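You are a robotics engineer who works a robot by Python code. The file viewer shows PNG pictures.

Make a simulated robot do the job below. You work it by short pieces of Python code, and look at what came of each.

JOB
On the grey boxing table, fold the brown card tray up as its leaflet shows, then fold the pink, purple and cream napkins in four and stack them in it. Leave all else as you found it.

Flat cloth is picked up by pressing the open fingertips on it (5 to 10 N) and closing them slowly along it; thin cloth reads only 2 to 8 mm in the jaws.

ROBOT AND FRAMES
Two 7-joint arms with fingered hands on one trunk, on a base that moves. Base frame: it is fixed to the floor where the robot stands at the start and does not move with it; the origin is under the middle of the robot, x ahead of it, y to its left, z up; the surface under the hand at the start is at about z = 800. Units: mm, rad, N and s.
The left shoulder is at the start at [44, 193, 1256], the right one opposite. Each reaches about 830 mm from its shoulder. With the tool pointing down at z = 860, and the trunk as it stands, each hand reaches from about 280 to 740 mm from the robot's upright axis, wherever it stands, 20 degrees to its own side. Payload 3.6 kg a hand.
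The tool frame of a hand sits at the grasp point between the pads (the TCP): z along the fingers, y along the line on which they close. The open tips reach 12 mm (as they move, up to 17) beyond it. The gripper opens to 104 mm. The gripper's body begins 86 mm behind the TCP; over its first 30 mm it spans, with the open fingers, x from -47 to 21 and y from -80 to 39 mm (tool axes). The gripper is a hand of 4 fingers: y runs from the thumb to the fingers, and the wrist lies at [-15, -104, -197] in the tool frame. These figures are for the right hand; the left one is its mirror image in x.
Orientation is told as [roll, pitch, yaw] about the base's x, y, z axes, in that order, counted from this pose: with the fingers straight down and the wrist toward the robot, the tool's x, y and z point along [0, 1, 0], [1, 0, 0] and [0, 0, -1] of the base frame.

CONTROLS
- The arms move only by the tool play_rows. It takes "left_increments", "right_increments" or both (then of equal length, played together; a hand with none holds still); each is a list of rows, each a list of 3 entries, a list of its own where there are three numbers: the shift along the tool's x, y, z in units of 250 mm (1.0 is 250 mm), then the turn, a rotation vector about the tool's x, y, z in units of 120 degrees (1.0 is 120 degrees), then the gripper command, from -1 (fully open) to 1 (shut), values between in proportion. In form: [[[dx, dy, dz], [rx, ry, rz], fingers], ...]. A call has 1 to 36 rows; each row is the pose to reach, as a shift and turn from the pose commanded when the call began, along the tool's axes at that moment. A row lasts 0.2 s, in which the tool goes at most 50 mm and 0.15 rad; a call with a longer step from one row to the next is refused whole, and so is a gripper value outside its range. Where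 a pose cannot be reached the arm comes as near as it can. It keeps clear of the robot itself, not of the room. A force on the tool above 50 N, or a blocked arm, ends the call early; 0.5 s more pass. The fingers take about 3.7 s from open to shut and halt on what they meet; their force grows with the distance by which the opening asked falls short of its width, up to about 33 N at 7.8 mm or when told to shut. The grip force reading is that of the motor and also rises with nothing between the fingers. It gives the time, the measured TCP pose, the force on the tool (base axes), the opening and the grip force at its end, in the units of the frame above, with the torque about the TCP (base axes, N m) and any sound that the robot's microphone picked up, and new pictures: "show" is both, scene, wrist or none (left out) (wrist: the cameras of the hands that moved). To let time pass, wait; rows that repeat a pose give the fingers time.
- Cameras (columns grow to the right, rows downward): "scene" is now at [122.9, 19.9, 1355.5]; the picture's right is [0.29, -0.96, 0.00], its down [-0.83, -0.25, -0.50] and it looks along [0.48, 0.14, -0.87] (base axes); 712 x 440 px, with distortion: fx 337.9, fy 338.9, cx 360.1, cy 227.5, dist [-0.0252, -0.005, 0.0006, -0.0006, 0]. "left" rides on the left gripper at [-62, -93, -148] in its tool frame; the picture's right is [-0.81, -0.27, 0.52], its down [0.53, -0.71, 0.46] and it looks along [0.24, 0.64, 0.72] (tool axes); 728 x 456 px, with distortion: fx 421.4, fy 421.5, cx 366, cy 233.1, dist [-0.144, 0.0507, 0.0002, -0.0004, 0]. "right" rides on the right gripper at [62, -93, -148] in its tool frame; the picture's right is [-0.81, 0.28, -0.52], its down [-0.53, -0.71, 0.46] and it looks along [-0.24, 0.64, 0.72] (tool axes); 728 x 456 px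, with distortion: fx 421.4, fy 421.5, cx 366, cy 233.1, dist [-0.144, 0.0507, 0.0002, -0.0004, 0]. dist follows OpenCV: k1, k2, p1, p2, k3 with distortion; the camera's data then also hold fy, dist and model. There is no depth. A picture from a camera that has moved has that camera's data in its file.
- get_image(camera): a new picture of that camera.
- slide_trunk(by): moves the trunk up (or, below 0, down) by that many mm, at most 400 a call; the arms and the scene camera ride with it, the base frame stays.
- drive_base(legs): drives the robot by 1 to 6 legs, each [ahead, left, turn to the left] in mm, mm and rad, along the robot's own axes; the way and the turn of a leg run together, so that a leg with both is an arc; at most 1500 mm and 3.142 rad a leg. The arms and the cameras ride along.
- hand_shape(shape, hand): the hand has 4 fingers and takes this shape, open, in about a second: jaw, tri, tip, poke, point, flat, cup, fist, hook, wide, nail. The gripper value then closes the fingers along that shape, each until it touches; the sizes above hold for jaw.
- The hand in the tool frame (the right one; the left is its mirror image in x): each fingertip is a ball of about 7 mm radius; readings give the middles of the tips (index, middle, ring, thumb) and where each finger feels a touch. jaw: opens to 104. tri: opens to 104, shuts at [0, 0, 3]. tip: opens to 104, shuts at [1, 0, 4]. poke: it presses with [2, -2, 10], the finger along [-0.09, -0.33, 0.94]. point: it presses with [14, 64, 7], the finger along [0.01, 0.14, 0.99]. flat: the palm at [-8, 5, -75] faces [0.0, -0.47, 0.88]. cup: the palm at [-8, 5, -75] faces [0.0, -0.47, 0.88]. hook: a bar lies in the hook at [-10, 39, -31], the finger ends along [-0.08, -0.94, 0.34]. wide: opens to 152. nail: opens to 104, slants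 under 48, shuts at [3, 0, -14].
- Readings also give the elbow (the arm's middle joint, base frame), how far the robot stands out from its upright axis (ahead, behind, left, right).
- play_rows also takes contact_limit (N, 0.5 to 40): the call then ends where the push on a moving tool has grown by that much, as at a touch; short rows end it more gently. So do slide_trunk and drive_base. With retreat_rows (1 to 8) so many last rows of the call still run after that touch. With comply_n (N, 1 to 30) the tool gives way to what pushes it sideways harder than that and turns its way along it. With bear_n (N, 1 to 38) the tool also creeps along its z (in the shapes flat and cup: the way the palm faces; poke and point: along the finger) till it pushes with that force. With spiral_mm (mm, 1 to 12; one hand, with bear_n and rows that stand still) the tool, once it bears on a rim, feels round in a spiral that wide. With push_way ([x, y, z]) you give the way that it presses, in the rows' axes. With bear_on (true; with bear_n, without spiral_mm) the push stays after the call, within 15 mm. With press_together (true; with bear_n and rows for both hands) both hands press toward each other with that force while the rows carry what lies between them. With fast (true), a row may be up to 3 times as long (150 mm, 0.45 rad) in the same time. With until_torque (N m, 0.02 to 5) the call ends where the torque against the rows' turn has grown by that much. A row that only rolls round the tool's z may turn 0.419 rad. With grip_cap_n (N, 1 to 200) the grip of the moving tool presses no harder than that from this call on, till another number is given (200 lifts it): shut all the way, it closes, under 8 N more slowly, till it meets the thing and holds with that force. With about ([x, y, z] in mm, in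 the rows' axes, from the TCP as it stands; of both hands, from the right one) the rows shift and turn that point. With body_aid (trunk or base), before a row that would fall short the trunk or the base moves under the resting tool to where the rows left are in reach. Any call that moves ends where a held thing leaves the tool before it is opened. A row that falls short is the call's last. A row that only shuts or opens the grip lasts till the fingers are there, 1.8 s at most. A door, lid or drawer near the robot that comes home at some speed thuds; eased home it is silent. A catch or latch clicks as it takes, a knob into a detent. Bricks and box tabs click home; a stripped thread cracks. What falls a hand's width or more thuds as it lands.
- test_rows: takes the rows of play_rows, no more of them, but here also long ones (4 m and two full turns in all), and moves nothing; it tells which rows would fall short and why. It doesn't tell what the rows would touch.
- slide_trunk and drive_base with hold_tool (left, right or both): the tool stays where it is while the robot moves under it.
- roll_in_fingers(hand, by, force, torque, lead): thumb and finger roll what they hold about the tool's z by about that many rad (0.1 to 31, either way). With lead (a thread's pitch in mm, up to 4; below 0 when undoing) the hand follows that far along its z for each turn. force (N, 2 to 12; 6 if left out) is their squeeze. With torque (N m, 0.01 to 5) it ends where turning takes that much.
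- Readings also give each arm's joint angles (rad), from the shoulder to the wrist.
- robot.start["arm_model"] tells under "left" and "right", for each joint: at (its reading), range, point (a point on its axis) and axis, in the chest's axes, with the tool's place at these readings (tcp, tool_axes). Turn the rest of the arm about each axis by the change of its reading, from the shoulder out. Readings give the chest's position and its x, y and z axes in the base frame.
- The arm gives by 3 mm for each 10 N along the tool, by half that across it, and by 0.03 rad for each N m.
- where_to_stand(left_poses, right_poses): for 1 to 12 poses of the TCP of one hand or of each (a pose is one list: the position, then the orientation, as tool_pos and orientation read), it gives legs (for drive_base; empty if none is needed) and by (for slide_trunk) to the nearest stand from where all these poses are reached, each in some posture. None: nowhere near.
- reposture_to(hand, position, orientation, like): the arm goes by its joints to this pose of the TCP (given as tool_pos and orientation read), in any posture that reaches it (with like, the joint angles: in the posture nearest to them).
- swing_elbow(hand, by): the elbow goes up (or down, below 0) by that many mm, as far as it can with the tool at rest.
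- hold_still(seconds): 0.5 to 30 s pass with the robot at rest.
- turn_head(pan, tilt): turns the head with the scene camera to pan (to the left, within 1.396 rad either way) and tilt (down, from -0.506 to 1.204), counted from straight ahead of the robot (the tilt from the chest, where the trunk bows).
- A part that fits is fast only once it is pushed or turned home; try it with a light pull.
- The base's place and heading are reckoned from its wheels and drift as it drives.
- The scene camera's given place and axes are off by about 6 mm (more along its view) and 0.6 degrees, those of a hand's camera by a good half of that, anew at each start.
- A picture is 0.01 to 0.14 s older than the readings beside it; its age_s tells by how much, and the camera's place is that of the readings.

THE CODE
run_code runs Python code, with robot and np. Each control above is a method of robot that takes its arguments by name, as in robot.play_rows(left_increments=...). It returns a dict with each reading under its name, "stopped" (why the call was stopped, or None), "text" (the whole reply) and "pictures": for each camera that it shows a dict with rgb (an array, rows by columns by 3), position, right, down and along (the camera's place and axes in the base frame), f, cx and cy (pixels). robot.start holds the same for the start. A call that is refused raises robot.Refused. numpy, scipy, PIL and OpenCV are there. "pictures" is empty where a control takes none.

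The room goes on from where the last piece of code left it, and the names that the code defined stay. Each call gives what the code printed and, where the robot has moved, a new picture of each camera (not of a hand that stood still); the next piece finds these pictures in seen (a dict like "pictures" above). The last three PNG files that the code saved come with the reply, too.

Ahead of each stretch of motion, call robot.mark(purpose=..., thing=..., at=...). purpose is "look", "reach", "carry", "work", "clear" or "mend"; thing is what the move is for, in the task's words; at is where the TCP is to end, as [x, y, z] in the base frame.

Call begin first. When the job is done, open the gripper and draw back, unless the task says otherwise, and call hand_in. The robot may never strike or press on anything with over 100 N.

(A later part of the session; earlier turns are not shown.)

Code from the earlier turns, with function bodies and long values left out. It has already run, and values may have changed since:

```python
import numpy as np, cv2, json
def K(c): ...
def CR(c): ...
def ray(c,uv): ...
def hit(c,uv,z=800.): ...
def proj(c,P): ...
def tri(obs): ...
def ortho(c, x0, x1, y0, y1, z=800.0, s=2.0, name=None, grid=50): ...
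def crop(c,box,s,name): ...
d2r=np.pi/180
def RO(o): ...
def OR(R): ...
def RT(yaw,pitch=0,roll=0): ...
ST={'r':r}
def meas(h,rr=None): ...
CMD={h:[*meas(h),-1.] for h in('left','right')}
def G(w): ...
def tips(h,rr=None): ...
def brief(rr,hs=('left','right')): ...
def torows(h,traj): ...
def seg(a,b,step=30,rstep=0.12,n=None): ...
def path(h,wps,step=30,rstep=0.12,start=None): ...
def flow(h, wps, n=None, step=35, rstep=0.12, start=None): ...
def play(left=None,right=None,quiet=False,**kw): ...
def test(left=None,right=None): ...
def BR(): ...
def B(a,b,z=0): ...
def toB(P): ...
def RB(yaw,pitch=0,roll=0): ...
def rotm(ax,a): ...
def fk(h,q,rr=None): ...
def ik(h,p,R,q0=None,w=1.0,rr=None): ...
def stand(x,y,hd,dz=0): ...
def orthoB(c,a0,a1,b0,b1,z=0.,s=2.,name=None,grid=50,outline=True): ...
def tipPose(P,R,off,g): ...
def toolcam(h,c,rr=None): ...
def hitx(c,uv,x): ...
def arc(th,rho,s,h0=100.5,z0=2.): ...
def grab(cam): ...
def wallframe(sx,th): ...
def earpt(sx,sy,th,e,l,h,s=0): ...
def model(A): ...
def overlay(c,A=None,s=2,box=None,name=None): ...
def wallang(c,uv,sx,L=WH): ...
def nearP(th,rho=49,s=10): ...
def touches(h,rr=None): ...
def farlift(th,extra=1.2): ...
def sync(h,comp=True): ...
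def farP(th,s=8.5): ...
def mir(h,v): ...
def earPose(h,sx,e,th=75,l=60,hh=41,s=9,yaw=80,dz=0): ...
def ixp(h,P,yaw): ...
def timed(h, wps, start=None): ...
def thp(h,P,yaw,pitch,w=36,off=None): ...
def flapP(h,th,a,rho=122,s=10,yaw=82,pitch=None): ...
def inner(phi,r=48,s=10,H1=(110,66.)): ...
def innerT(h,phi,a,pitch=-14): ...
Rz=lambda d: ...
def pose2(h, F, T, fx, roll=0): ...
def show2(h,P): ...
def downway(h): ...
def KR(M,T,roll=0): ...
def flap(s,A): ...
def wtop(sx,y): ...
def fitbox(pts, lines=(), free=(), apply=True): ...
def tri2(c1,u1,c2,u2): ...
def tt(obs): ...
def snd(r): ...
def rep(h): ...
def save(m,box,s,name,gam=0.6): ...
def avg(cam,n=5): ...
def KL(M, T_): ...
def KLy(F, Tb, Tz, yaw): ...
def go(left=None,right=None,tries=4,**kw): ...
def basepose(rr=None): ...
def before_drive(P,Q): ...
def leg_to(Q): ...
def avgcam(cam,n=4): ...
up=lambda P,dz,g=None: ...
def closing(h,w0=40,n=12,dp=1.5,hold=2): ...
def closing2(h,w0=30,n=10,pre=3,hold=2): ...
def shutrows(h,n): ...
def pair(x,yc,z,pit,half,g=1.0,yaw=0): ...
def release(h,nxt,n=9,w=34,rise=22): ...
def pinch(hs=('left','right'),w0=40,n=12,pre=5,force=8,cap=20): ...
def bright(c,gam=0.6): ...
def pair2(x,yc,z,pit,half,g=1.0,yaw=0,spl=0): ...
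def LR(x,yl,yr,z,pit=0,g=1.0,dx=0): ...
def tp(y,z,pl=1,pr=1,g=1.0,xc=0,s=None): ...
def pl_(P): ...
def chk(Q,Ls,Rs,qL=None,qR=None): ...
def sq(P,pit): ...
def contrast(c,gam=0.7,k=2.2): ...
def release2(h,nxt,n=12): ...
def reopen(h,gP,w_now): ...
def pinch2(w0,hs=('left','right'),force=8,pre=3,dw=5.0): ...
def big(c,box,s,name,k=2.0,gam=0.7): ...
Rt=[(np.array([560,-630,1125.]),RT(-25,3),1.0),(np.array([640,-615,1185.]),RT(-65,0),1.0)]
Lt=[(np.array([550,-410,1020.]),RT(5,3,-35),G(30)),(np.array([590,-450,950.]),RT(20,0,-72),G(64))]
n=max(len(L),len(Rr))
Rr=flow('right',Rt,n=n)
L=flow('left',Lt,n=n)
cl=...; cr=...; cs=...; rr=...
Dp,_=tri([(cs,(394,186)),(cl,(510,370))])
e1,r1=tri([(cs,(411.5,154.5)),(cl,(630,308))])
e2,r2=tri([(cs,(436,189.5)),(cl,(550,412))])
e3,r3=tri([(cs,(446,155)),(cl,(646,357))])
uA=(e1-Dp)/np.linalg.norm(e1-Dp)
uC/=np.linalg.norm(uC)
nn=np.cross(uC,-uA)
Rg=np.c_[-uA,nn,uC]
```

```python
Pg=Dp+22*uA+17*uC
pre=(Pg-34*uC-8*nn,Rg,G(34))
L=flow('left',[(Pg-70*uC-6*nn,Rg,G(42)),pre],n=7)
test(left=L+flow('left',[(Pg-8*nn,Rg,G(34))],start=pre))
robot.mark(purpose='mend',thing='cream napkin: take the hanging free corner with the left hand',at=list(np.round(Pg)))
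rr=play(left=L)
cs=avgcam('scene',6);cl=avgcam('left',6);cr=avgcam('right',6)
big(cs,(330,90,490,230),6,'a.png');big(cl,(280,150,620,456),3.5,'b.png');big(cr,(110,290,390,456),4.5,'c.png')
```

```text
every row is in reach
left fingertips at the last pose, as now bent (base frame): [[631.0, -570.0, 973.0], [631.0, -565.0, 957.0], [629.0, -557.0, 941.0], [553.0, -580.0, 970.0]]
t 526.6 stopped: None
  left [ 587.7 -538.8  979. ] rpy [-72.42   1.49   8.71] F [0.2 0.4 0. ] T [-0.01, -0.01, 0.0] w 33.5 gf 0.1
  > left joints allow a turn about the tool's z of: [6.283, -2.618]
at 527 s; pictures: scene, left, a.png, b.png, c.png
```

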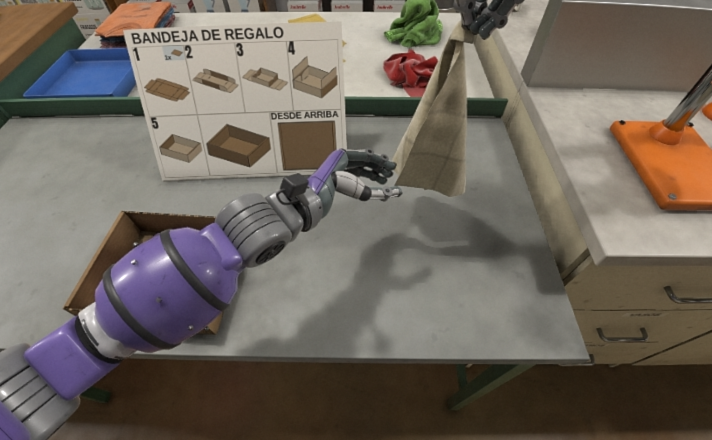

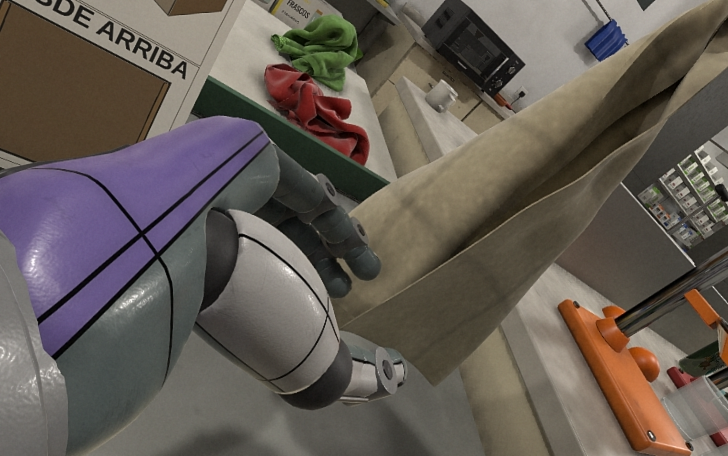

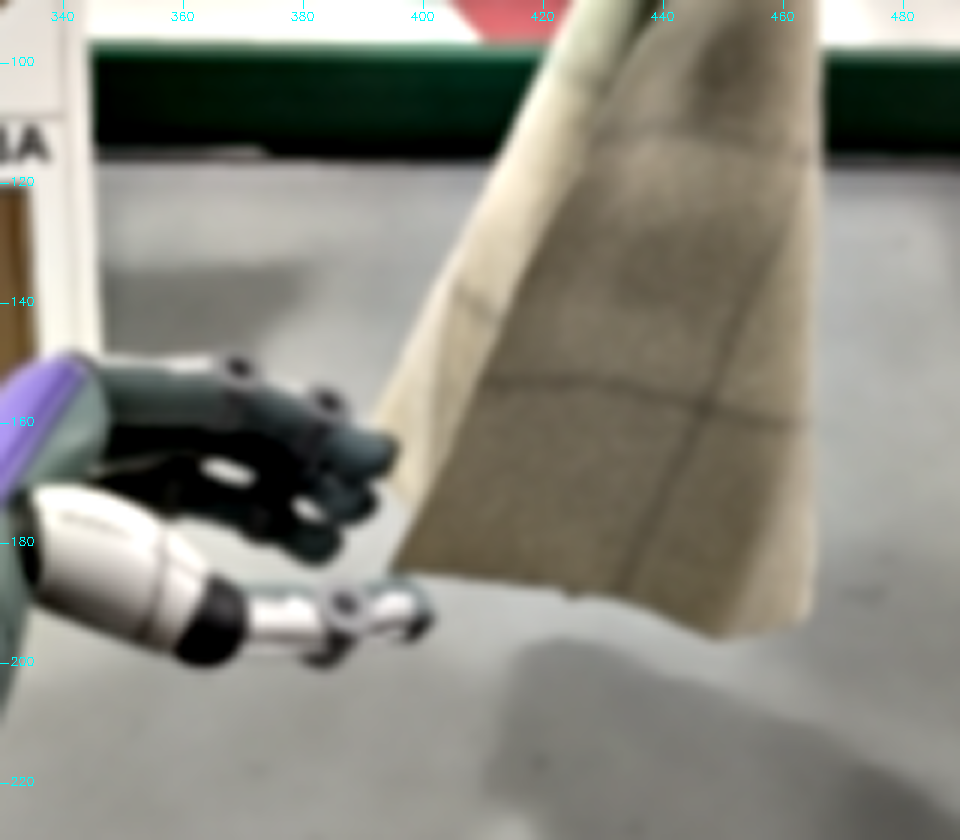

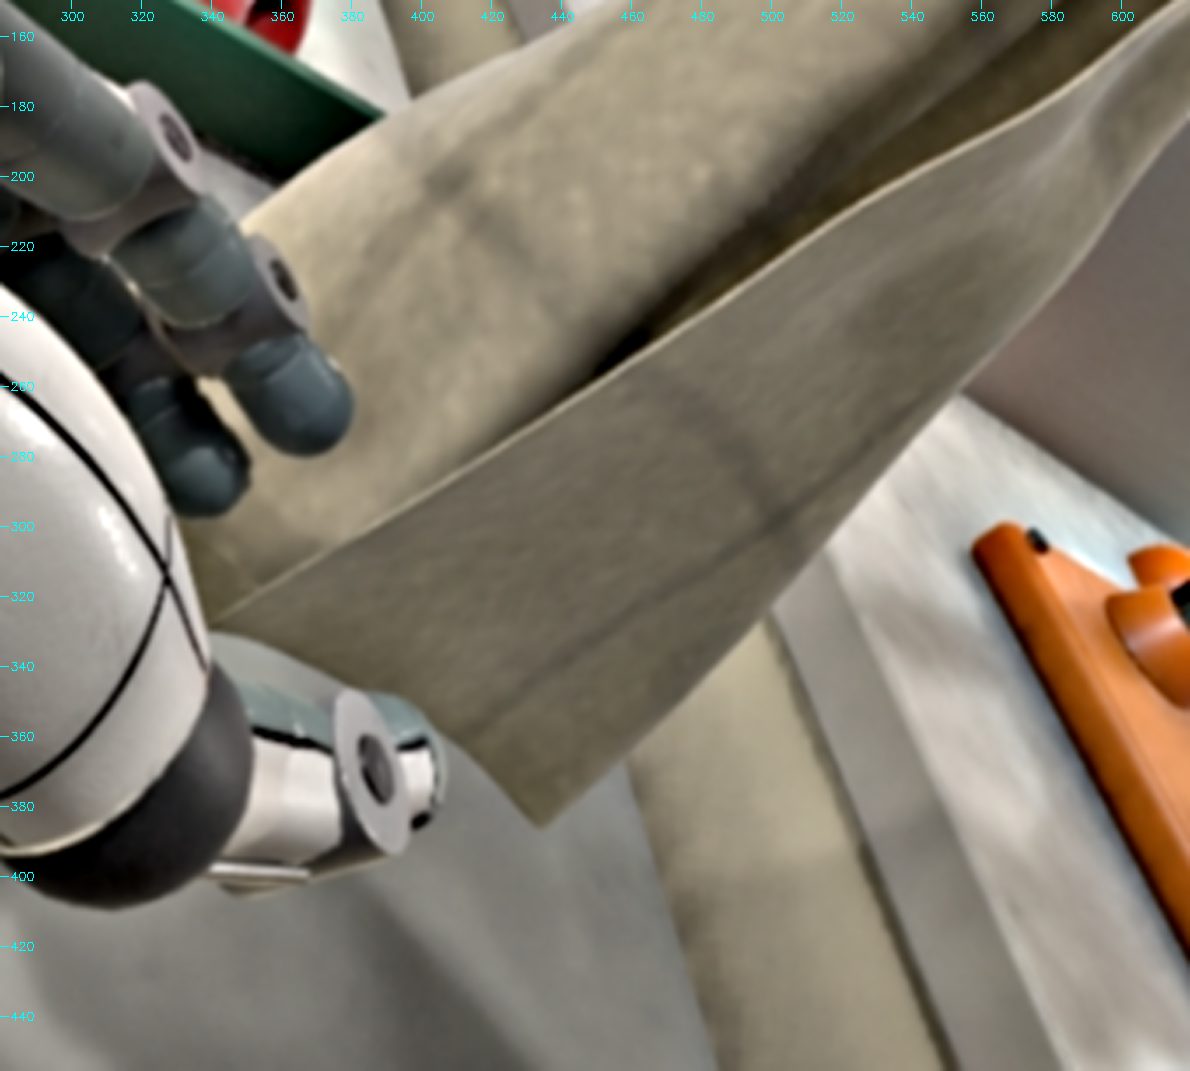

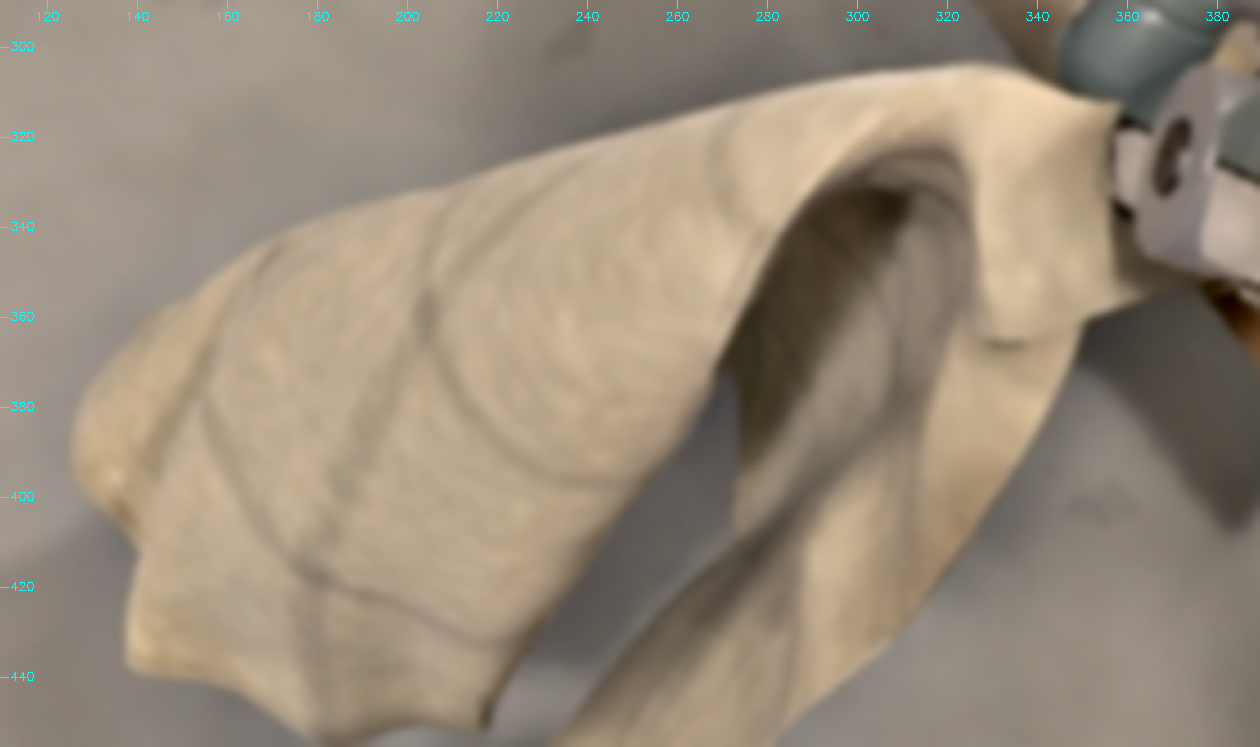

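```python
D2,r_=tri([(cs,(394.5,185)),(cl,(339,328))]); e12,r1_=tri([(cs,(410,152.5)),(cl,(462,251))])
print(D2,r_,e12,r1_, 'in tool',Rg.T@(D2-meas('left')[0]),Rg.T@(e12-meas('left')[0]))
if np.linalg.norm(D2-Dp)<8:
    Pg=(D2+Dp)/2+22*uA+18*uC
    L=flow('left',[(Pg-7*nn,Rg,G(30))],n=4)
    L+= [(Pg-6*nn,Rg,G(w)) for w in (22,14,6)]+[(Pg-6*nn,Rg,1.0)]*4
    rr=play(left=L,grip_cap_n=20)
    print(rr['left_fingertips'])
    cs=avgcam('scene',4);cl=avgcam('left',4)
    big(cs,(330,90,490,230),6,'a.png');big(cl,(280,150,620,456),3.5,'b.png')
```

```text
[ 601.7  -547.83  949.38] [1.6, 1.6] [ 604.73 -565.75 1018.46] [0.6, 0.6] in tool [24.58 13.08 19.48] [-46.75  11.83  15.76]
t 531.3 stopped: None
  left [ 596.5 -571.7  967. ] rpy [-72.31   1.49   8.71] F [ 0.1  0.3 -0.1] T [-0.02, -0.03, -0.01] w 0.0 gf 19.9
  > left_mean force: [0.04, 0.38, -0.08]
  > right_mean force: [-0.54, 0.35, -0.63]
  > left joints allow a turn about the tool's z of: [5.76, -2.793]
[[-7.0, 1.9, 3.3], [12.9, -0.5, 2.6], [28.2, -0.2, 0.2], [0.0, -5.8, 4.2]]
at 533 s; pictures: scene, left, a.png, b.png
```

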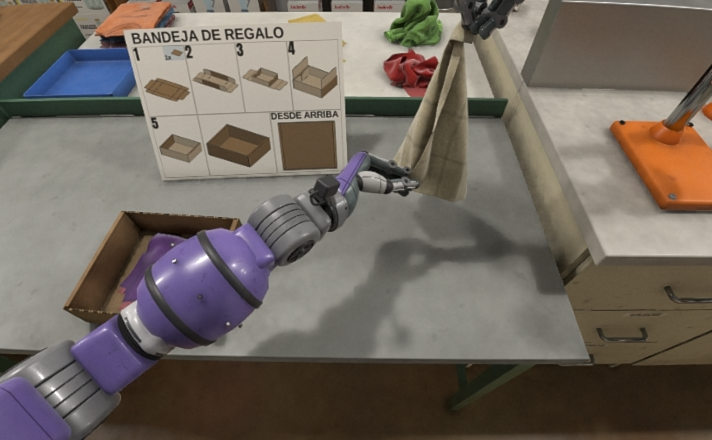

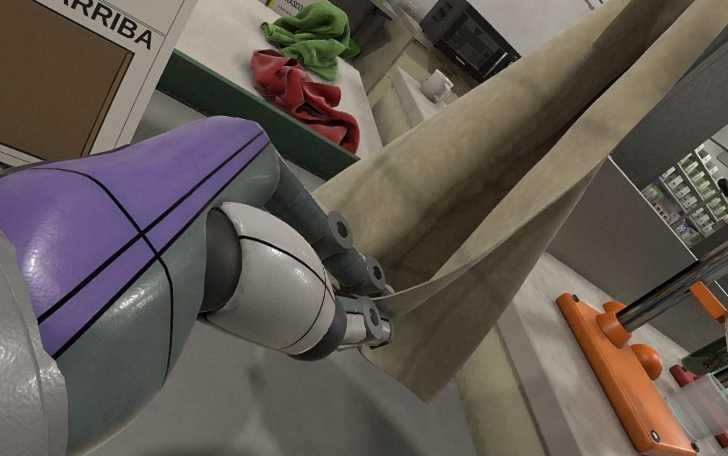

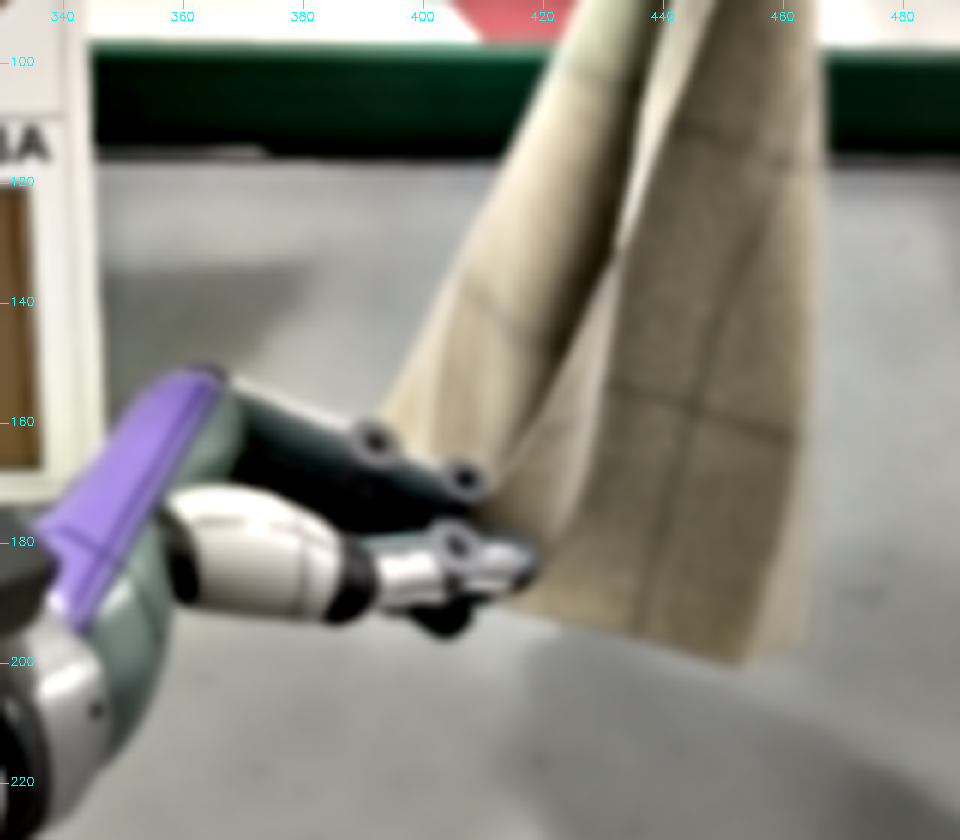

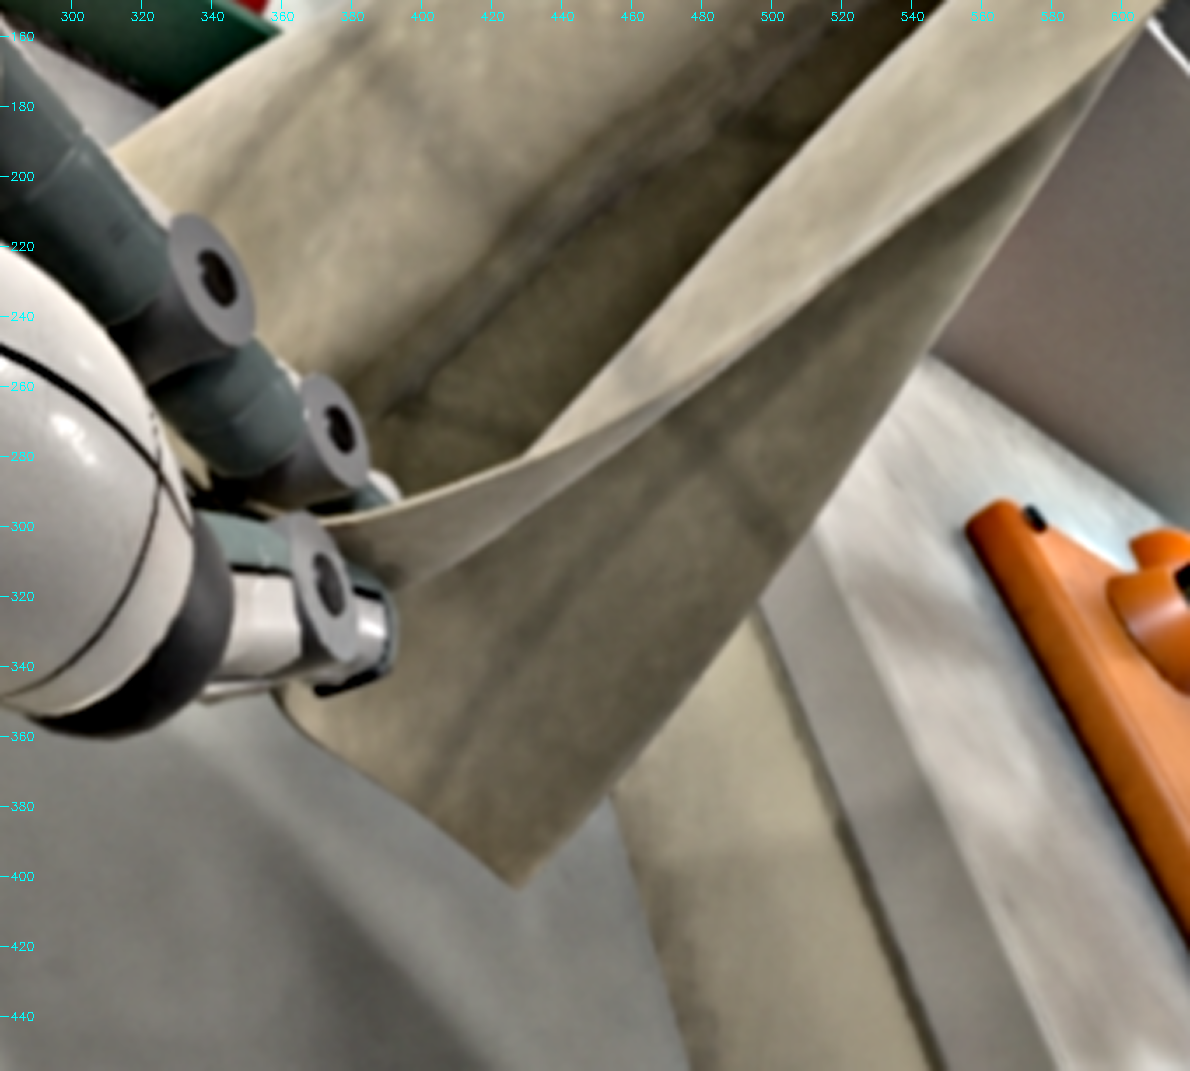

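```python
for h in ('left','right'): sync(h); CMD[h][2]=1.0
def spread(mid,phi,d,Rl,Rr_,az=90):
    u=np.array([np.sin(phi*d2r)*np.cos(az*d2r),np.sin(phi*d2r)*np.sin(az*d2r),-np.cos(phi*d2r)])
    m=np.array(mid,float)
    return (m+u*d/2,Rl,1.0),(m-u*d/2,Rr_,1.0)
W=[spread((600,-572,1095),38,218,RT(6,2,-52),RT(-72,8),az=104),
   spread((568,-552,1108),65,214,RT(3,5,-28),RT(-82,20),az=95),
   spread((530,-540,1100),90,216,RT(0,8,-5),RT(-90,30),az=90)]
n=16
L=flow('left',[w[0] for w in W],n=n);Rr=flow('right',[w[1] for w in W],n=n)
print(len(L),len(Rr),[round(float(np.linalg.norm(a[0]-b[0]))) for a,b in zip(L,Rr)])
rr=test(left=L,right=Rr)
```

```text
16 16 [224, 221, 220, 219, 218, 217, 216, 215, 215, 214, 213, 213, 213, 214, 215, 216]
every row is in reach
left fingertips at the last pose, as now bent (base frame): [[533.0, -440.0, 1097.0], [528.0, -421.0, 1095.0], [530.0, -404.0, 1098.0], [524.0, -432.0, 1097.0]]
right fingertips at the last pose, as now bent (base frame): [[537.0, -654.0, 1092.0], [519.0, -652.0, 1095.0], [502.0, -652.0, 1098.0], [530.0, -650.0, 1099.0]]
at 533 s; pictures: scene
```

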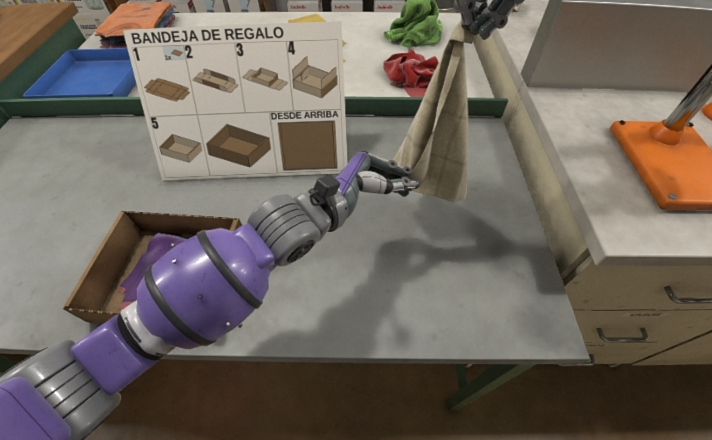

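```python
W=[spread((600,-572,1095),38,214,RT(6,2,-52),RT(-72,8),az=104),
   spread((568,-552,1108),65,208,RT(3,5,-28),RT(-82,20),az=95),
   spread((530,-540,1100),90,208,RT(0,8,-5),RT(-90,30),az=90)]
L=flow('left',[w[0] for w in W],n=n);Rr=flow('right',[w[1] for w in W],n=n)
robot.mark(purpose='mend',thing='cream napkin: spread it between both hands',at=[530,-436,1100])
rr=play(left=L,right=Rr)
cs=avgcam('scene',4);cl=avgcam('left',3);cr=avgcam('right',3)
big(cs,(220,80,560,340),4,'a.png');big(cl,(0,0,728,456),1.6,'b.png');big(cr,(0,0,728,456),1.6,'c.png')
```

```text
t 537.1 stopped: None
  left [ 529.7 -436.1 1099.8] rpy [-5.21  8.02  0.  ] F [ 0.4  0.3 -0.1] T [-0.05, 0.04, -0.01] w 0.0 gf 20.6
  right [ 530.  -644.5 1100.1] rpy [ -0.29  30.02 -90.13] F [-0.3 -0.3  0. ] T [0.07, -0.07, 0.01] w 2.2 gf 20.3
  > left joints allow a turn about the tool's z of: [3.84, -2.269]
  > right joints allow a turn about the tool's z of: [1.222, -1.92]
at 539 s; pictures: scene, right, left, a.png, b.png, c.png
```

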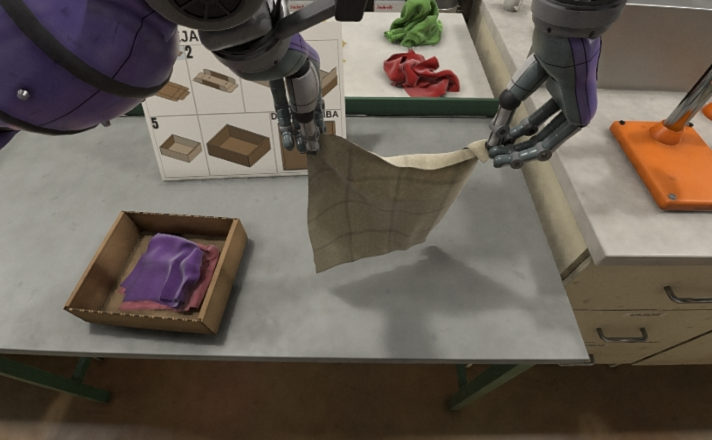

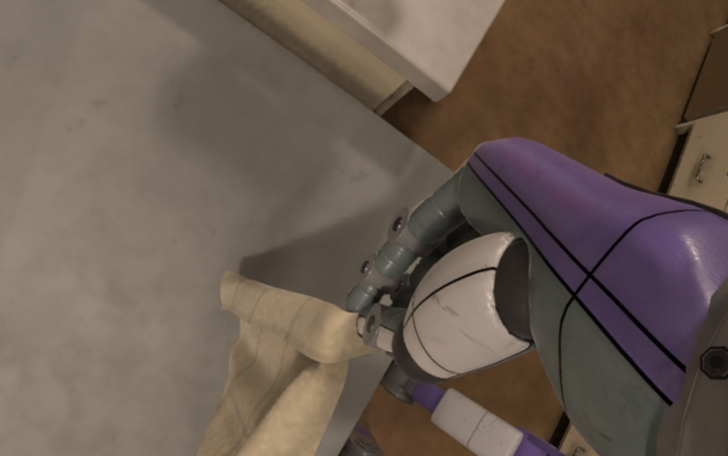

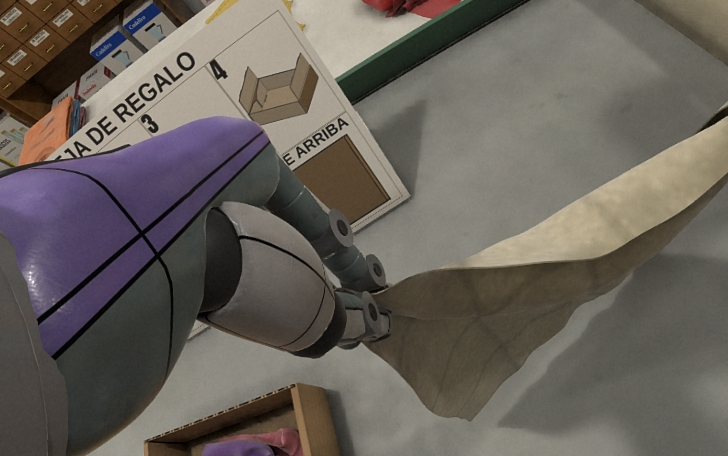

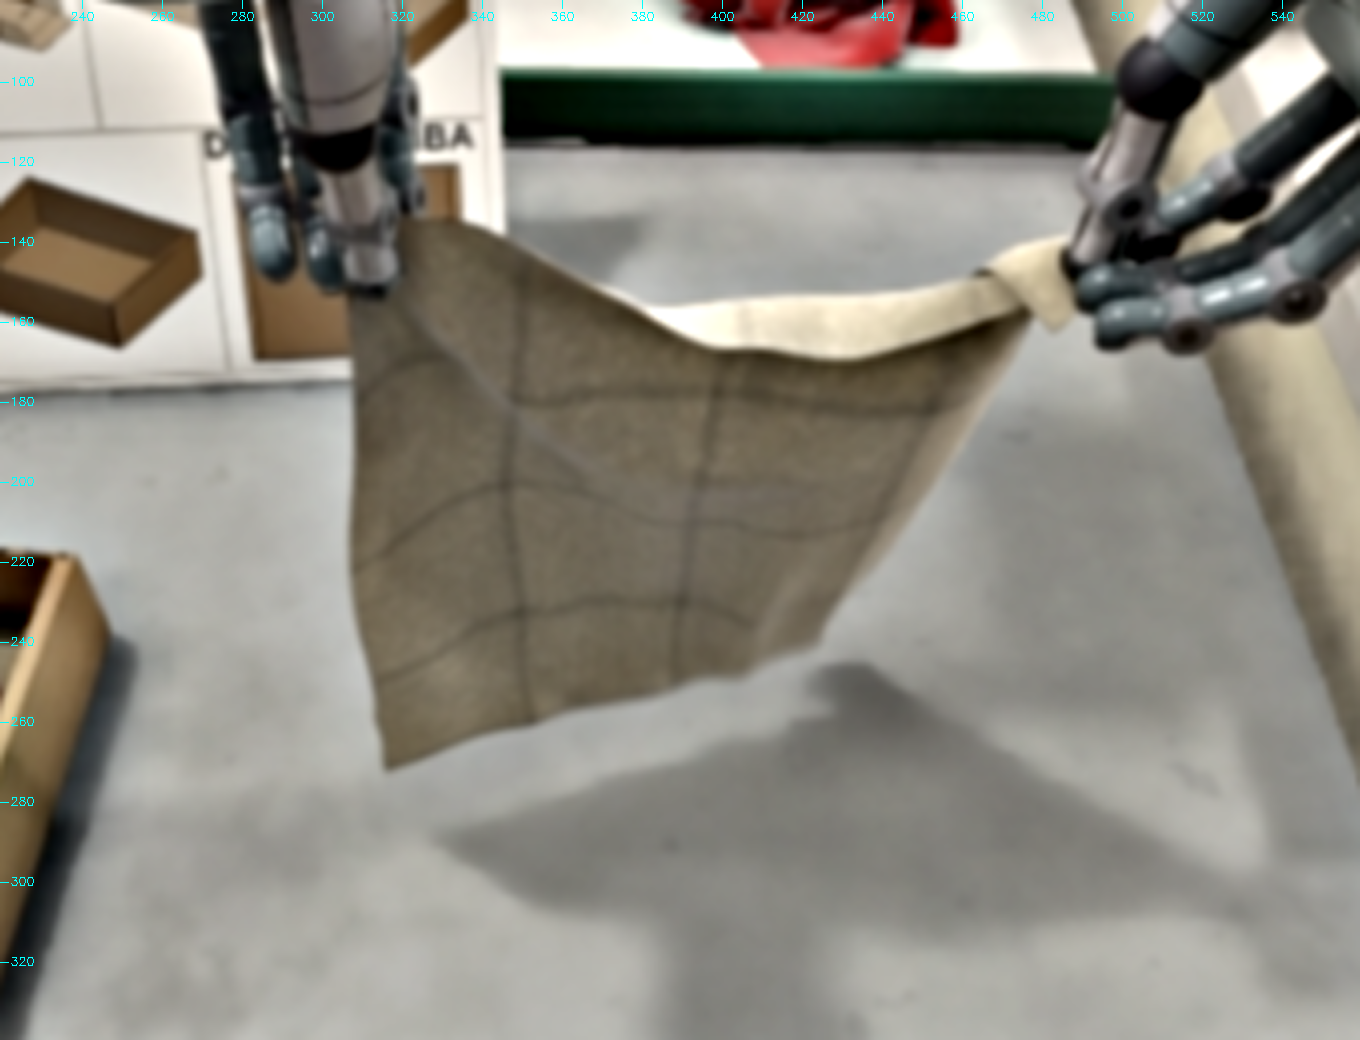

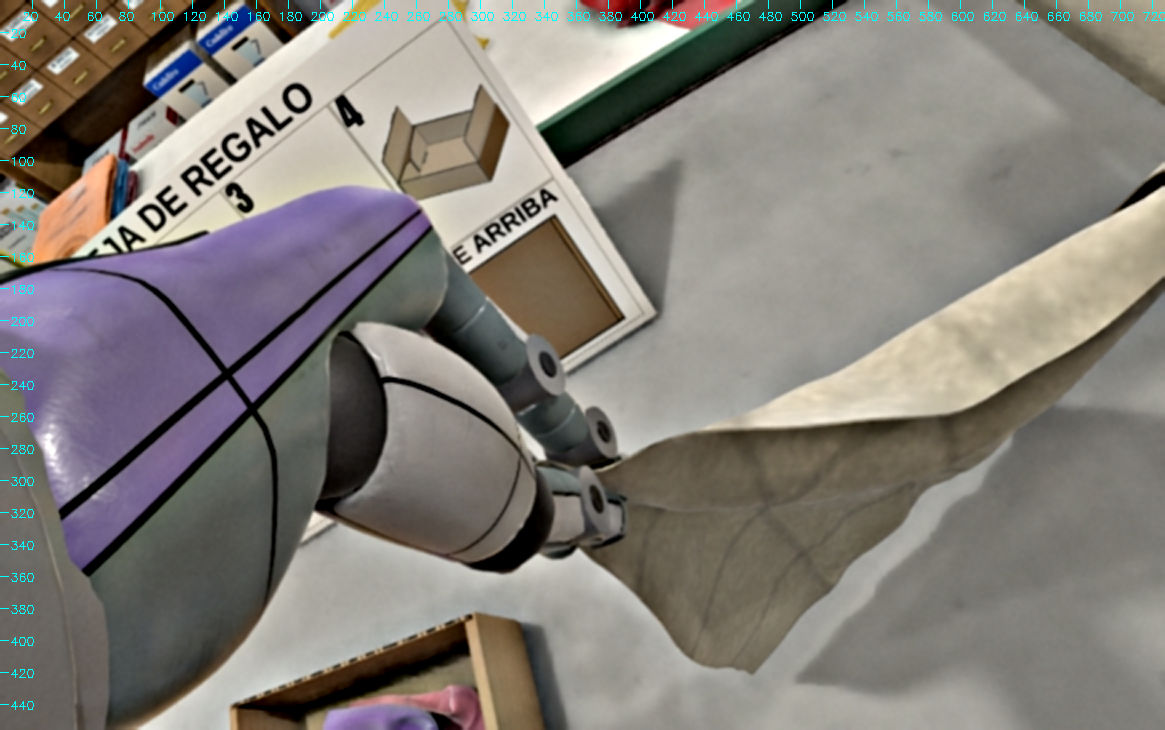

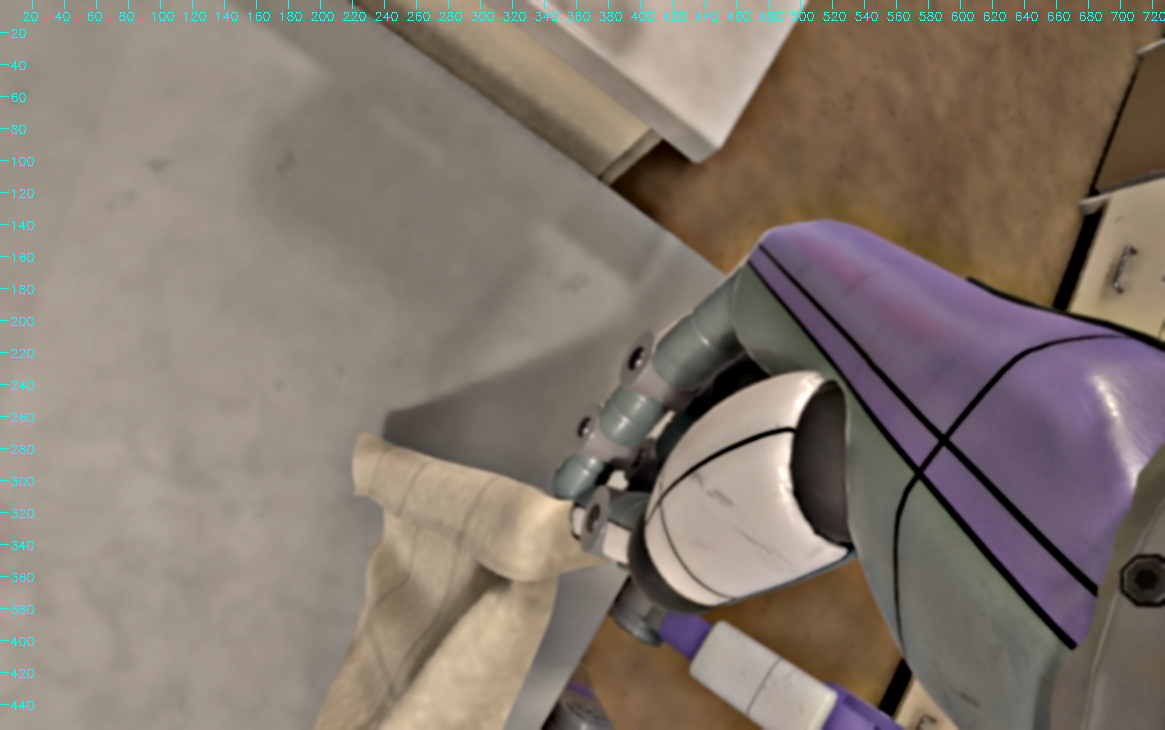

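```python
for h in ('left','right'): sync(h); CMD[h][2]=1.0
def tst(T):
    if len(T)>36: T=[T[int(i)] for i in np.linspace(0,len(T)-1,36)]
    t=robot.test_rows(right_increments=torows('right',T))['text']
    return 'ok' if t.startswith('every') else t[28:170]
for yw in (-150,-170,-190,-210,-240):
  for pit,rol in ((0,0),(30,0),(55,0),(30,25),(30,-25)):
    Rq=RT(yw,pit,rol); mid=RT((yw-90)/2,(pit+30)/2,rol/2)
    T=flow('right',[(np.array([545,-648,1100.]),mid,1.),(np.array([560,-650,1100.]),Rq,1.)])
    print(yw,pit,rol,tst(T))
print(ST['r']['right_joint angles'],[j['range'] for j in robot.start['arm_model']['right']['joints']] if 'joints' in robot.start['arm_model']['right'] else robot.start['arm_model']['right'].keys())
```

```text
-150 0 0  row 10, 11, 12, 13 (row 10: joint 3, 7 at its end (1 is at the shoulder); short by 1.0 mm and 0.052 rad; another posture of the arm reaches t
-150 30 0  row 8, 9, 10, 11, 12 (row 8: joint 3, 7 at its end (1 is at the shoulder); short by 1.0 mm and 0.052 rad; another posture of the arm reaches 
-150 55 0  row 8, 9, 10, 11, 12, 13 (row 8: joint 3, 7 at its end (1 is at the shoulder); short by 1.0 mm and 0.052 rad; another posture of the arm reac
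-150 30 25  row 7, 8, 9, 10, 11, 12, 13, 14, 15 (row 7: joint 3, 7 at its end (1 is at the shoulder); short by 2.0 mm and 0.122 rad; another posture of t
-150 30 -25 ok
-170 0 0  row 9, 10, 11, 12, 13, 14, 15, 16 (row 9: joint 3, 7 at its end (1 is at the shoulder); short by 1.0 mm and 0.105 rad; another posture of the
-170 30 0  row 8, 9, 10, 11, 12, 13, 14, 15 (row 8: joint 3, 7 at its end (1 is at the shoulder); short by 1.0 mm and 0.105 rad; another posture of the 
-170 55 0  row 8, 9, 10, 11, 12, 13, 14, 15, 16 (row 8: joint 3, 7 at its end (1 is at the shoulder); short by 1.0 mm and 0.105 rad; another posture of 
-170 30 25  row 7, 8, 9, 10, 11, 12, 13, 14, 15, 16, 17, 18 (row 7: joint 3, 7 at its end (1 is at the shoulder); short by 1.0 mm and 0.105 rad; another 
-170 30 -25  row 13, 14 (row 13: joint 3, 7 at its end (1 is at the shoulder); short by 1.0 mm and 0.105 rad; another posture of the arm reaches the last 
-190 0 0  row 9, 10, 11, 12, 13, 14, 15, 16, 17, 18, 19, 20 (row 9: joint 3, 7 at its end (1 is at the shoulder); short by 1.0 mm and 0.052 rad; anothe
-190 30 0  row 8, 9, 10, 11, 12, 13, 14, 15, 16, 17, 18, 19 (row 8: joint 3, 7 at its end (1 is at the shoulder); short by 2.0 mm and 0.07 rad; another 
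-190 55 0  row 8, 9, 10, 11, 12, 13, 14, 15, 16, 17, 18, 19 (row 8: joint 3, 7 at its end (1 is at the shoulder); short by 1.0 mm and 0.122 rad; another
-190 30 25  row 7, 8, 9, 10, 11, 12, 13, 14, 15, 16, 17, 18, 19, 20, 21 (row 7: joint 3, 7 at its end (1 is at the shoulder); short by 1.0 mm and 0.105 r
-190 30 -25  row 11, 12, 13, 14, 15, 16, 17 (row 11: joint 3, 7 at its end (1 is at the shoulder); short by 1.0 mm and 0.122 rad; another posture of the a
-210 0 0  row 9, 10, 11, 12, 13, 14, 15, 16, 17, 18, 19, 20, 21, 22, 23 (row 9: joint 3, 7 at its end (1 is at the shoulder); short by 2.0 mm and 0.07 
-210 30 0  row 8, 9, 10, 11, 12, 13, 14, 15, 16, 17, 18, 19, 20, 21, 22 (row 8: joint 3, 7 at its end (1 is at the shoulder); short by 1.0 mm and 0.087 
-210 55 0  row 8, 9, 10, 11, 12, 13, 14, 15, 16, 17, 18, 19, 20, 21, 22, 23 (row 8: joint 3, 7 at its end (1 is at the shoulder); short by 1.0 mm and 0.
-210 30 25  row 7, 8, 9, 10, 11, 12, 13, 14, 15, 16, 17, 18, 19, 20, 21, 22, 23, 24, 25 (row 7: joint 3, 7 at its end (1 is at the shoulder); short by 1.
-210 30 -25  row 10, 11, 12, 13, 14, 15, 16, 17, 18, 19, 20, 21 (row 10: joint 3, 7 at its end (1 is at the shoulder); short by 1.0 mm and 0.052 rad; anot
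-240 0 0  row 9, 10, 11, 12, 13, 14, 15, 16, 17, 18, 19, 20, 21, 22, 23, 24, 25, 26, 27, 28 (row 9: joint 3, 7 at its end (1 is at the shoulder); short
-240 30 0  row 9, 10, 11, 12, 13, 14, 15, 16, 17, 18, 19, 20, 21, 22, 23, 24, 25, 26, 27, 28 (row 9: joint 3, 7 at its end (1 is at the shoulder); short
-240 55 0  row 8, 9, 10, 11, 12, 13, 14, 15, 16, 17, 18, 19, 20, 21, 22, 23, 24, 25, 26, 27, 28 (row 8: joint 3, 7 at its end (1 is at the shoulder); sh
-240 30 25  row 8, 9, 10, 11, 12, 13, 14, 15, 16, 17, 18, 19, 20, 21, 22, 23, 24, 25, 26, 27, 28, 29, 30 (row 8: joint 3, 7 at its end (1 is at the shoul
-240 30 -25  row 10, 11, 12, 13, 14, 15, 16, 17, 18, 19, 20, 21, 22, 23, 24, 25, 26 (row 10: joint 3, 7 at its end (1 is at the shoulder); short by 1.0 mm
[2.363, 0.794, -1.948, 1.927, 1.808, -1.541, 2.625] dict_keys(['at', 'range', 'point', 'axis', 'slides', 'tcp', 'tool_axes'])
at 539 s; pictures: scene
```

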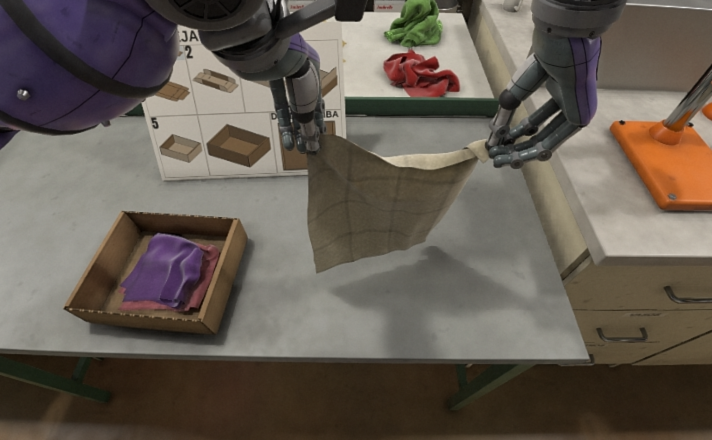

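```python
cs=avgcam('scene',8);cl=avgcam('left',8);cr=avgcam('right',8)
big(cs,(370,125,520,275),7,'a.png',k=2.5);big(cr,(180,250,400,456),5,'b.png',k=2.5);big(cl,(400,200,728,440),3.6,'c.png',k=2.5)
print('C',tri([(cs,(316,272)),(cl,(470,420))]))
for uv in ((232,270),(222,275),(222,305),(240,325)): print(uv,tri([(cs,(425,239)),(cr,uv)]),hit(cr,uv,835))
for uv in ((353,260),(388,251),(407,248),(425,239)): print(uv,hit(cs,uv,835))
```

```text
C (array([ 493.41, -417.34,  853.95]), [1.0, 1.0])
(232, 270) (array([ 578.24, -618.06,  825.65]), [3.0, 3.0]) [[ 577.48 -621.24  835.  ]]
(222, 275) (array([ 582.03, -613.54,  823.21]), [2.5, 2.5]) [[ 583.24 -611.92  835.  ]]
(222, 305) (array([ 564.11, -598.63,  856.4 ]), [10.8, 10.8]) [[ 567.49 -586.35  835.  ]]
(240, 325) (array([ 543.67, -593.18,  885.77]), [9.2, 9.2]) [[ 541.62 -577.9   835.  ]]
(353, 260) [[ 527.9  -478.33  835.  ]]
(388, 251) [[ 546.82 -542.23  835.  ]]
(407, 248) [[ 553.27 -577.6   835.  ]]
(425, 239) [[ 573.14 -613.08  835.  ]]
at 539 s; pictures: a.png, b.png, c.png
```

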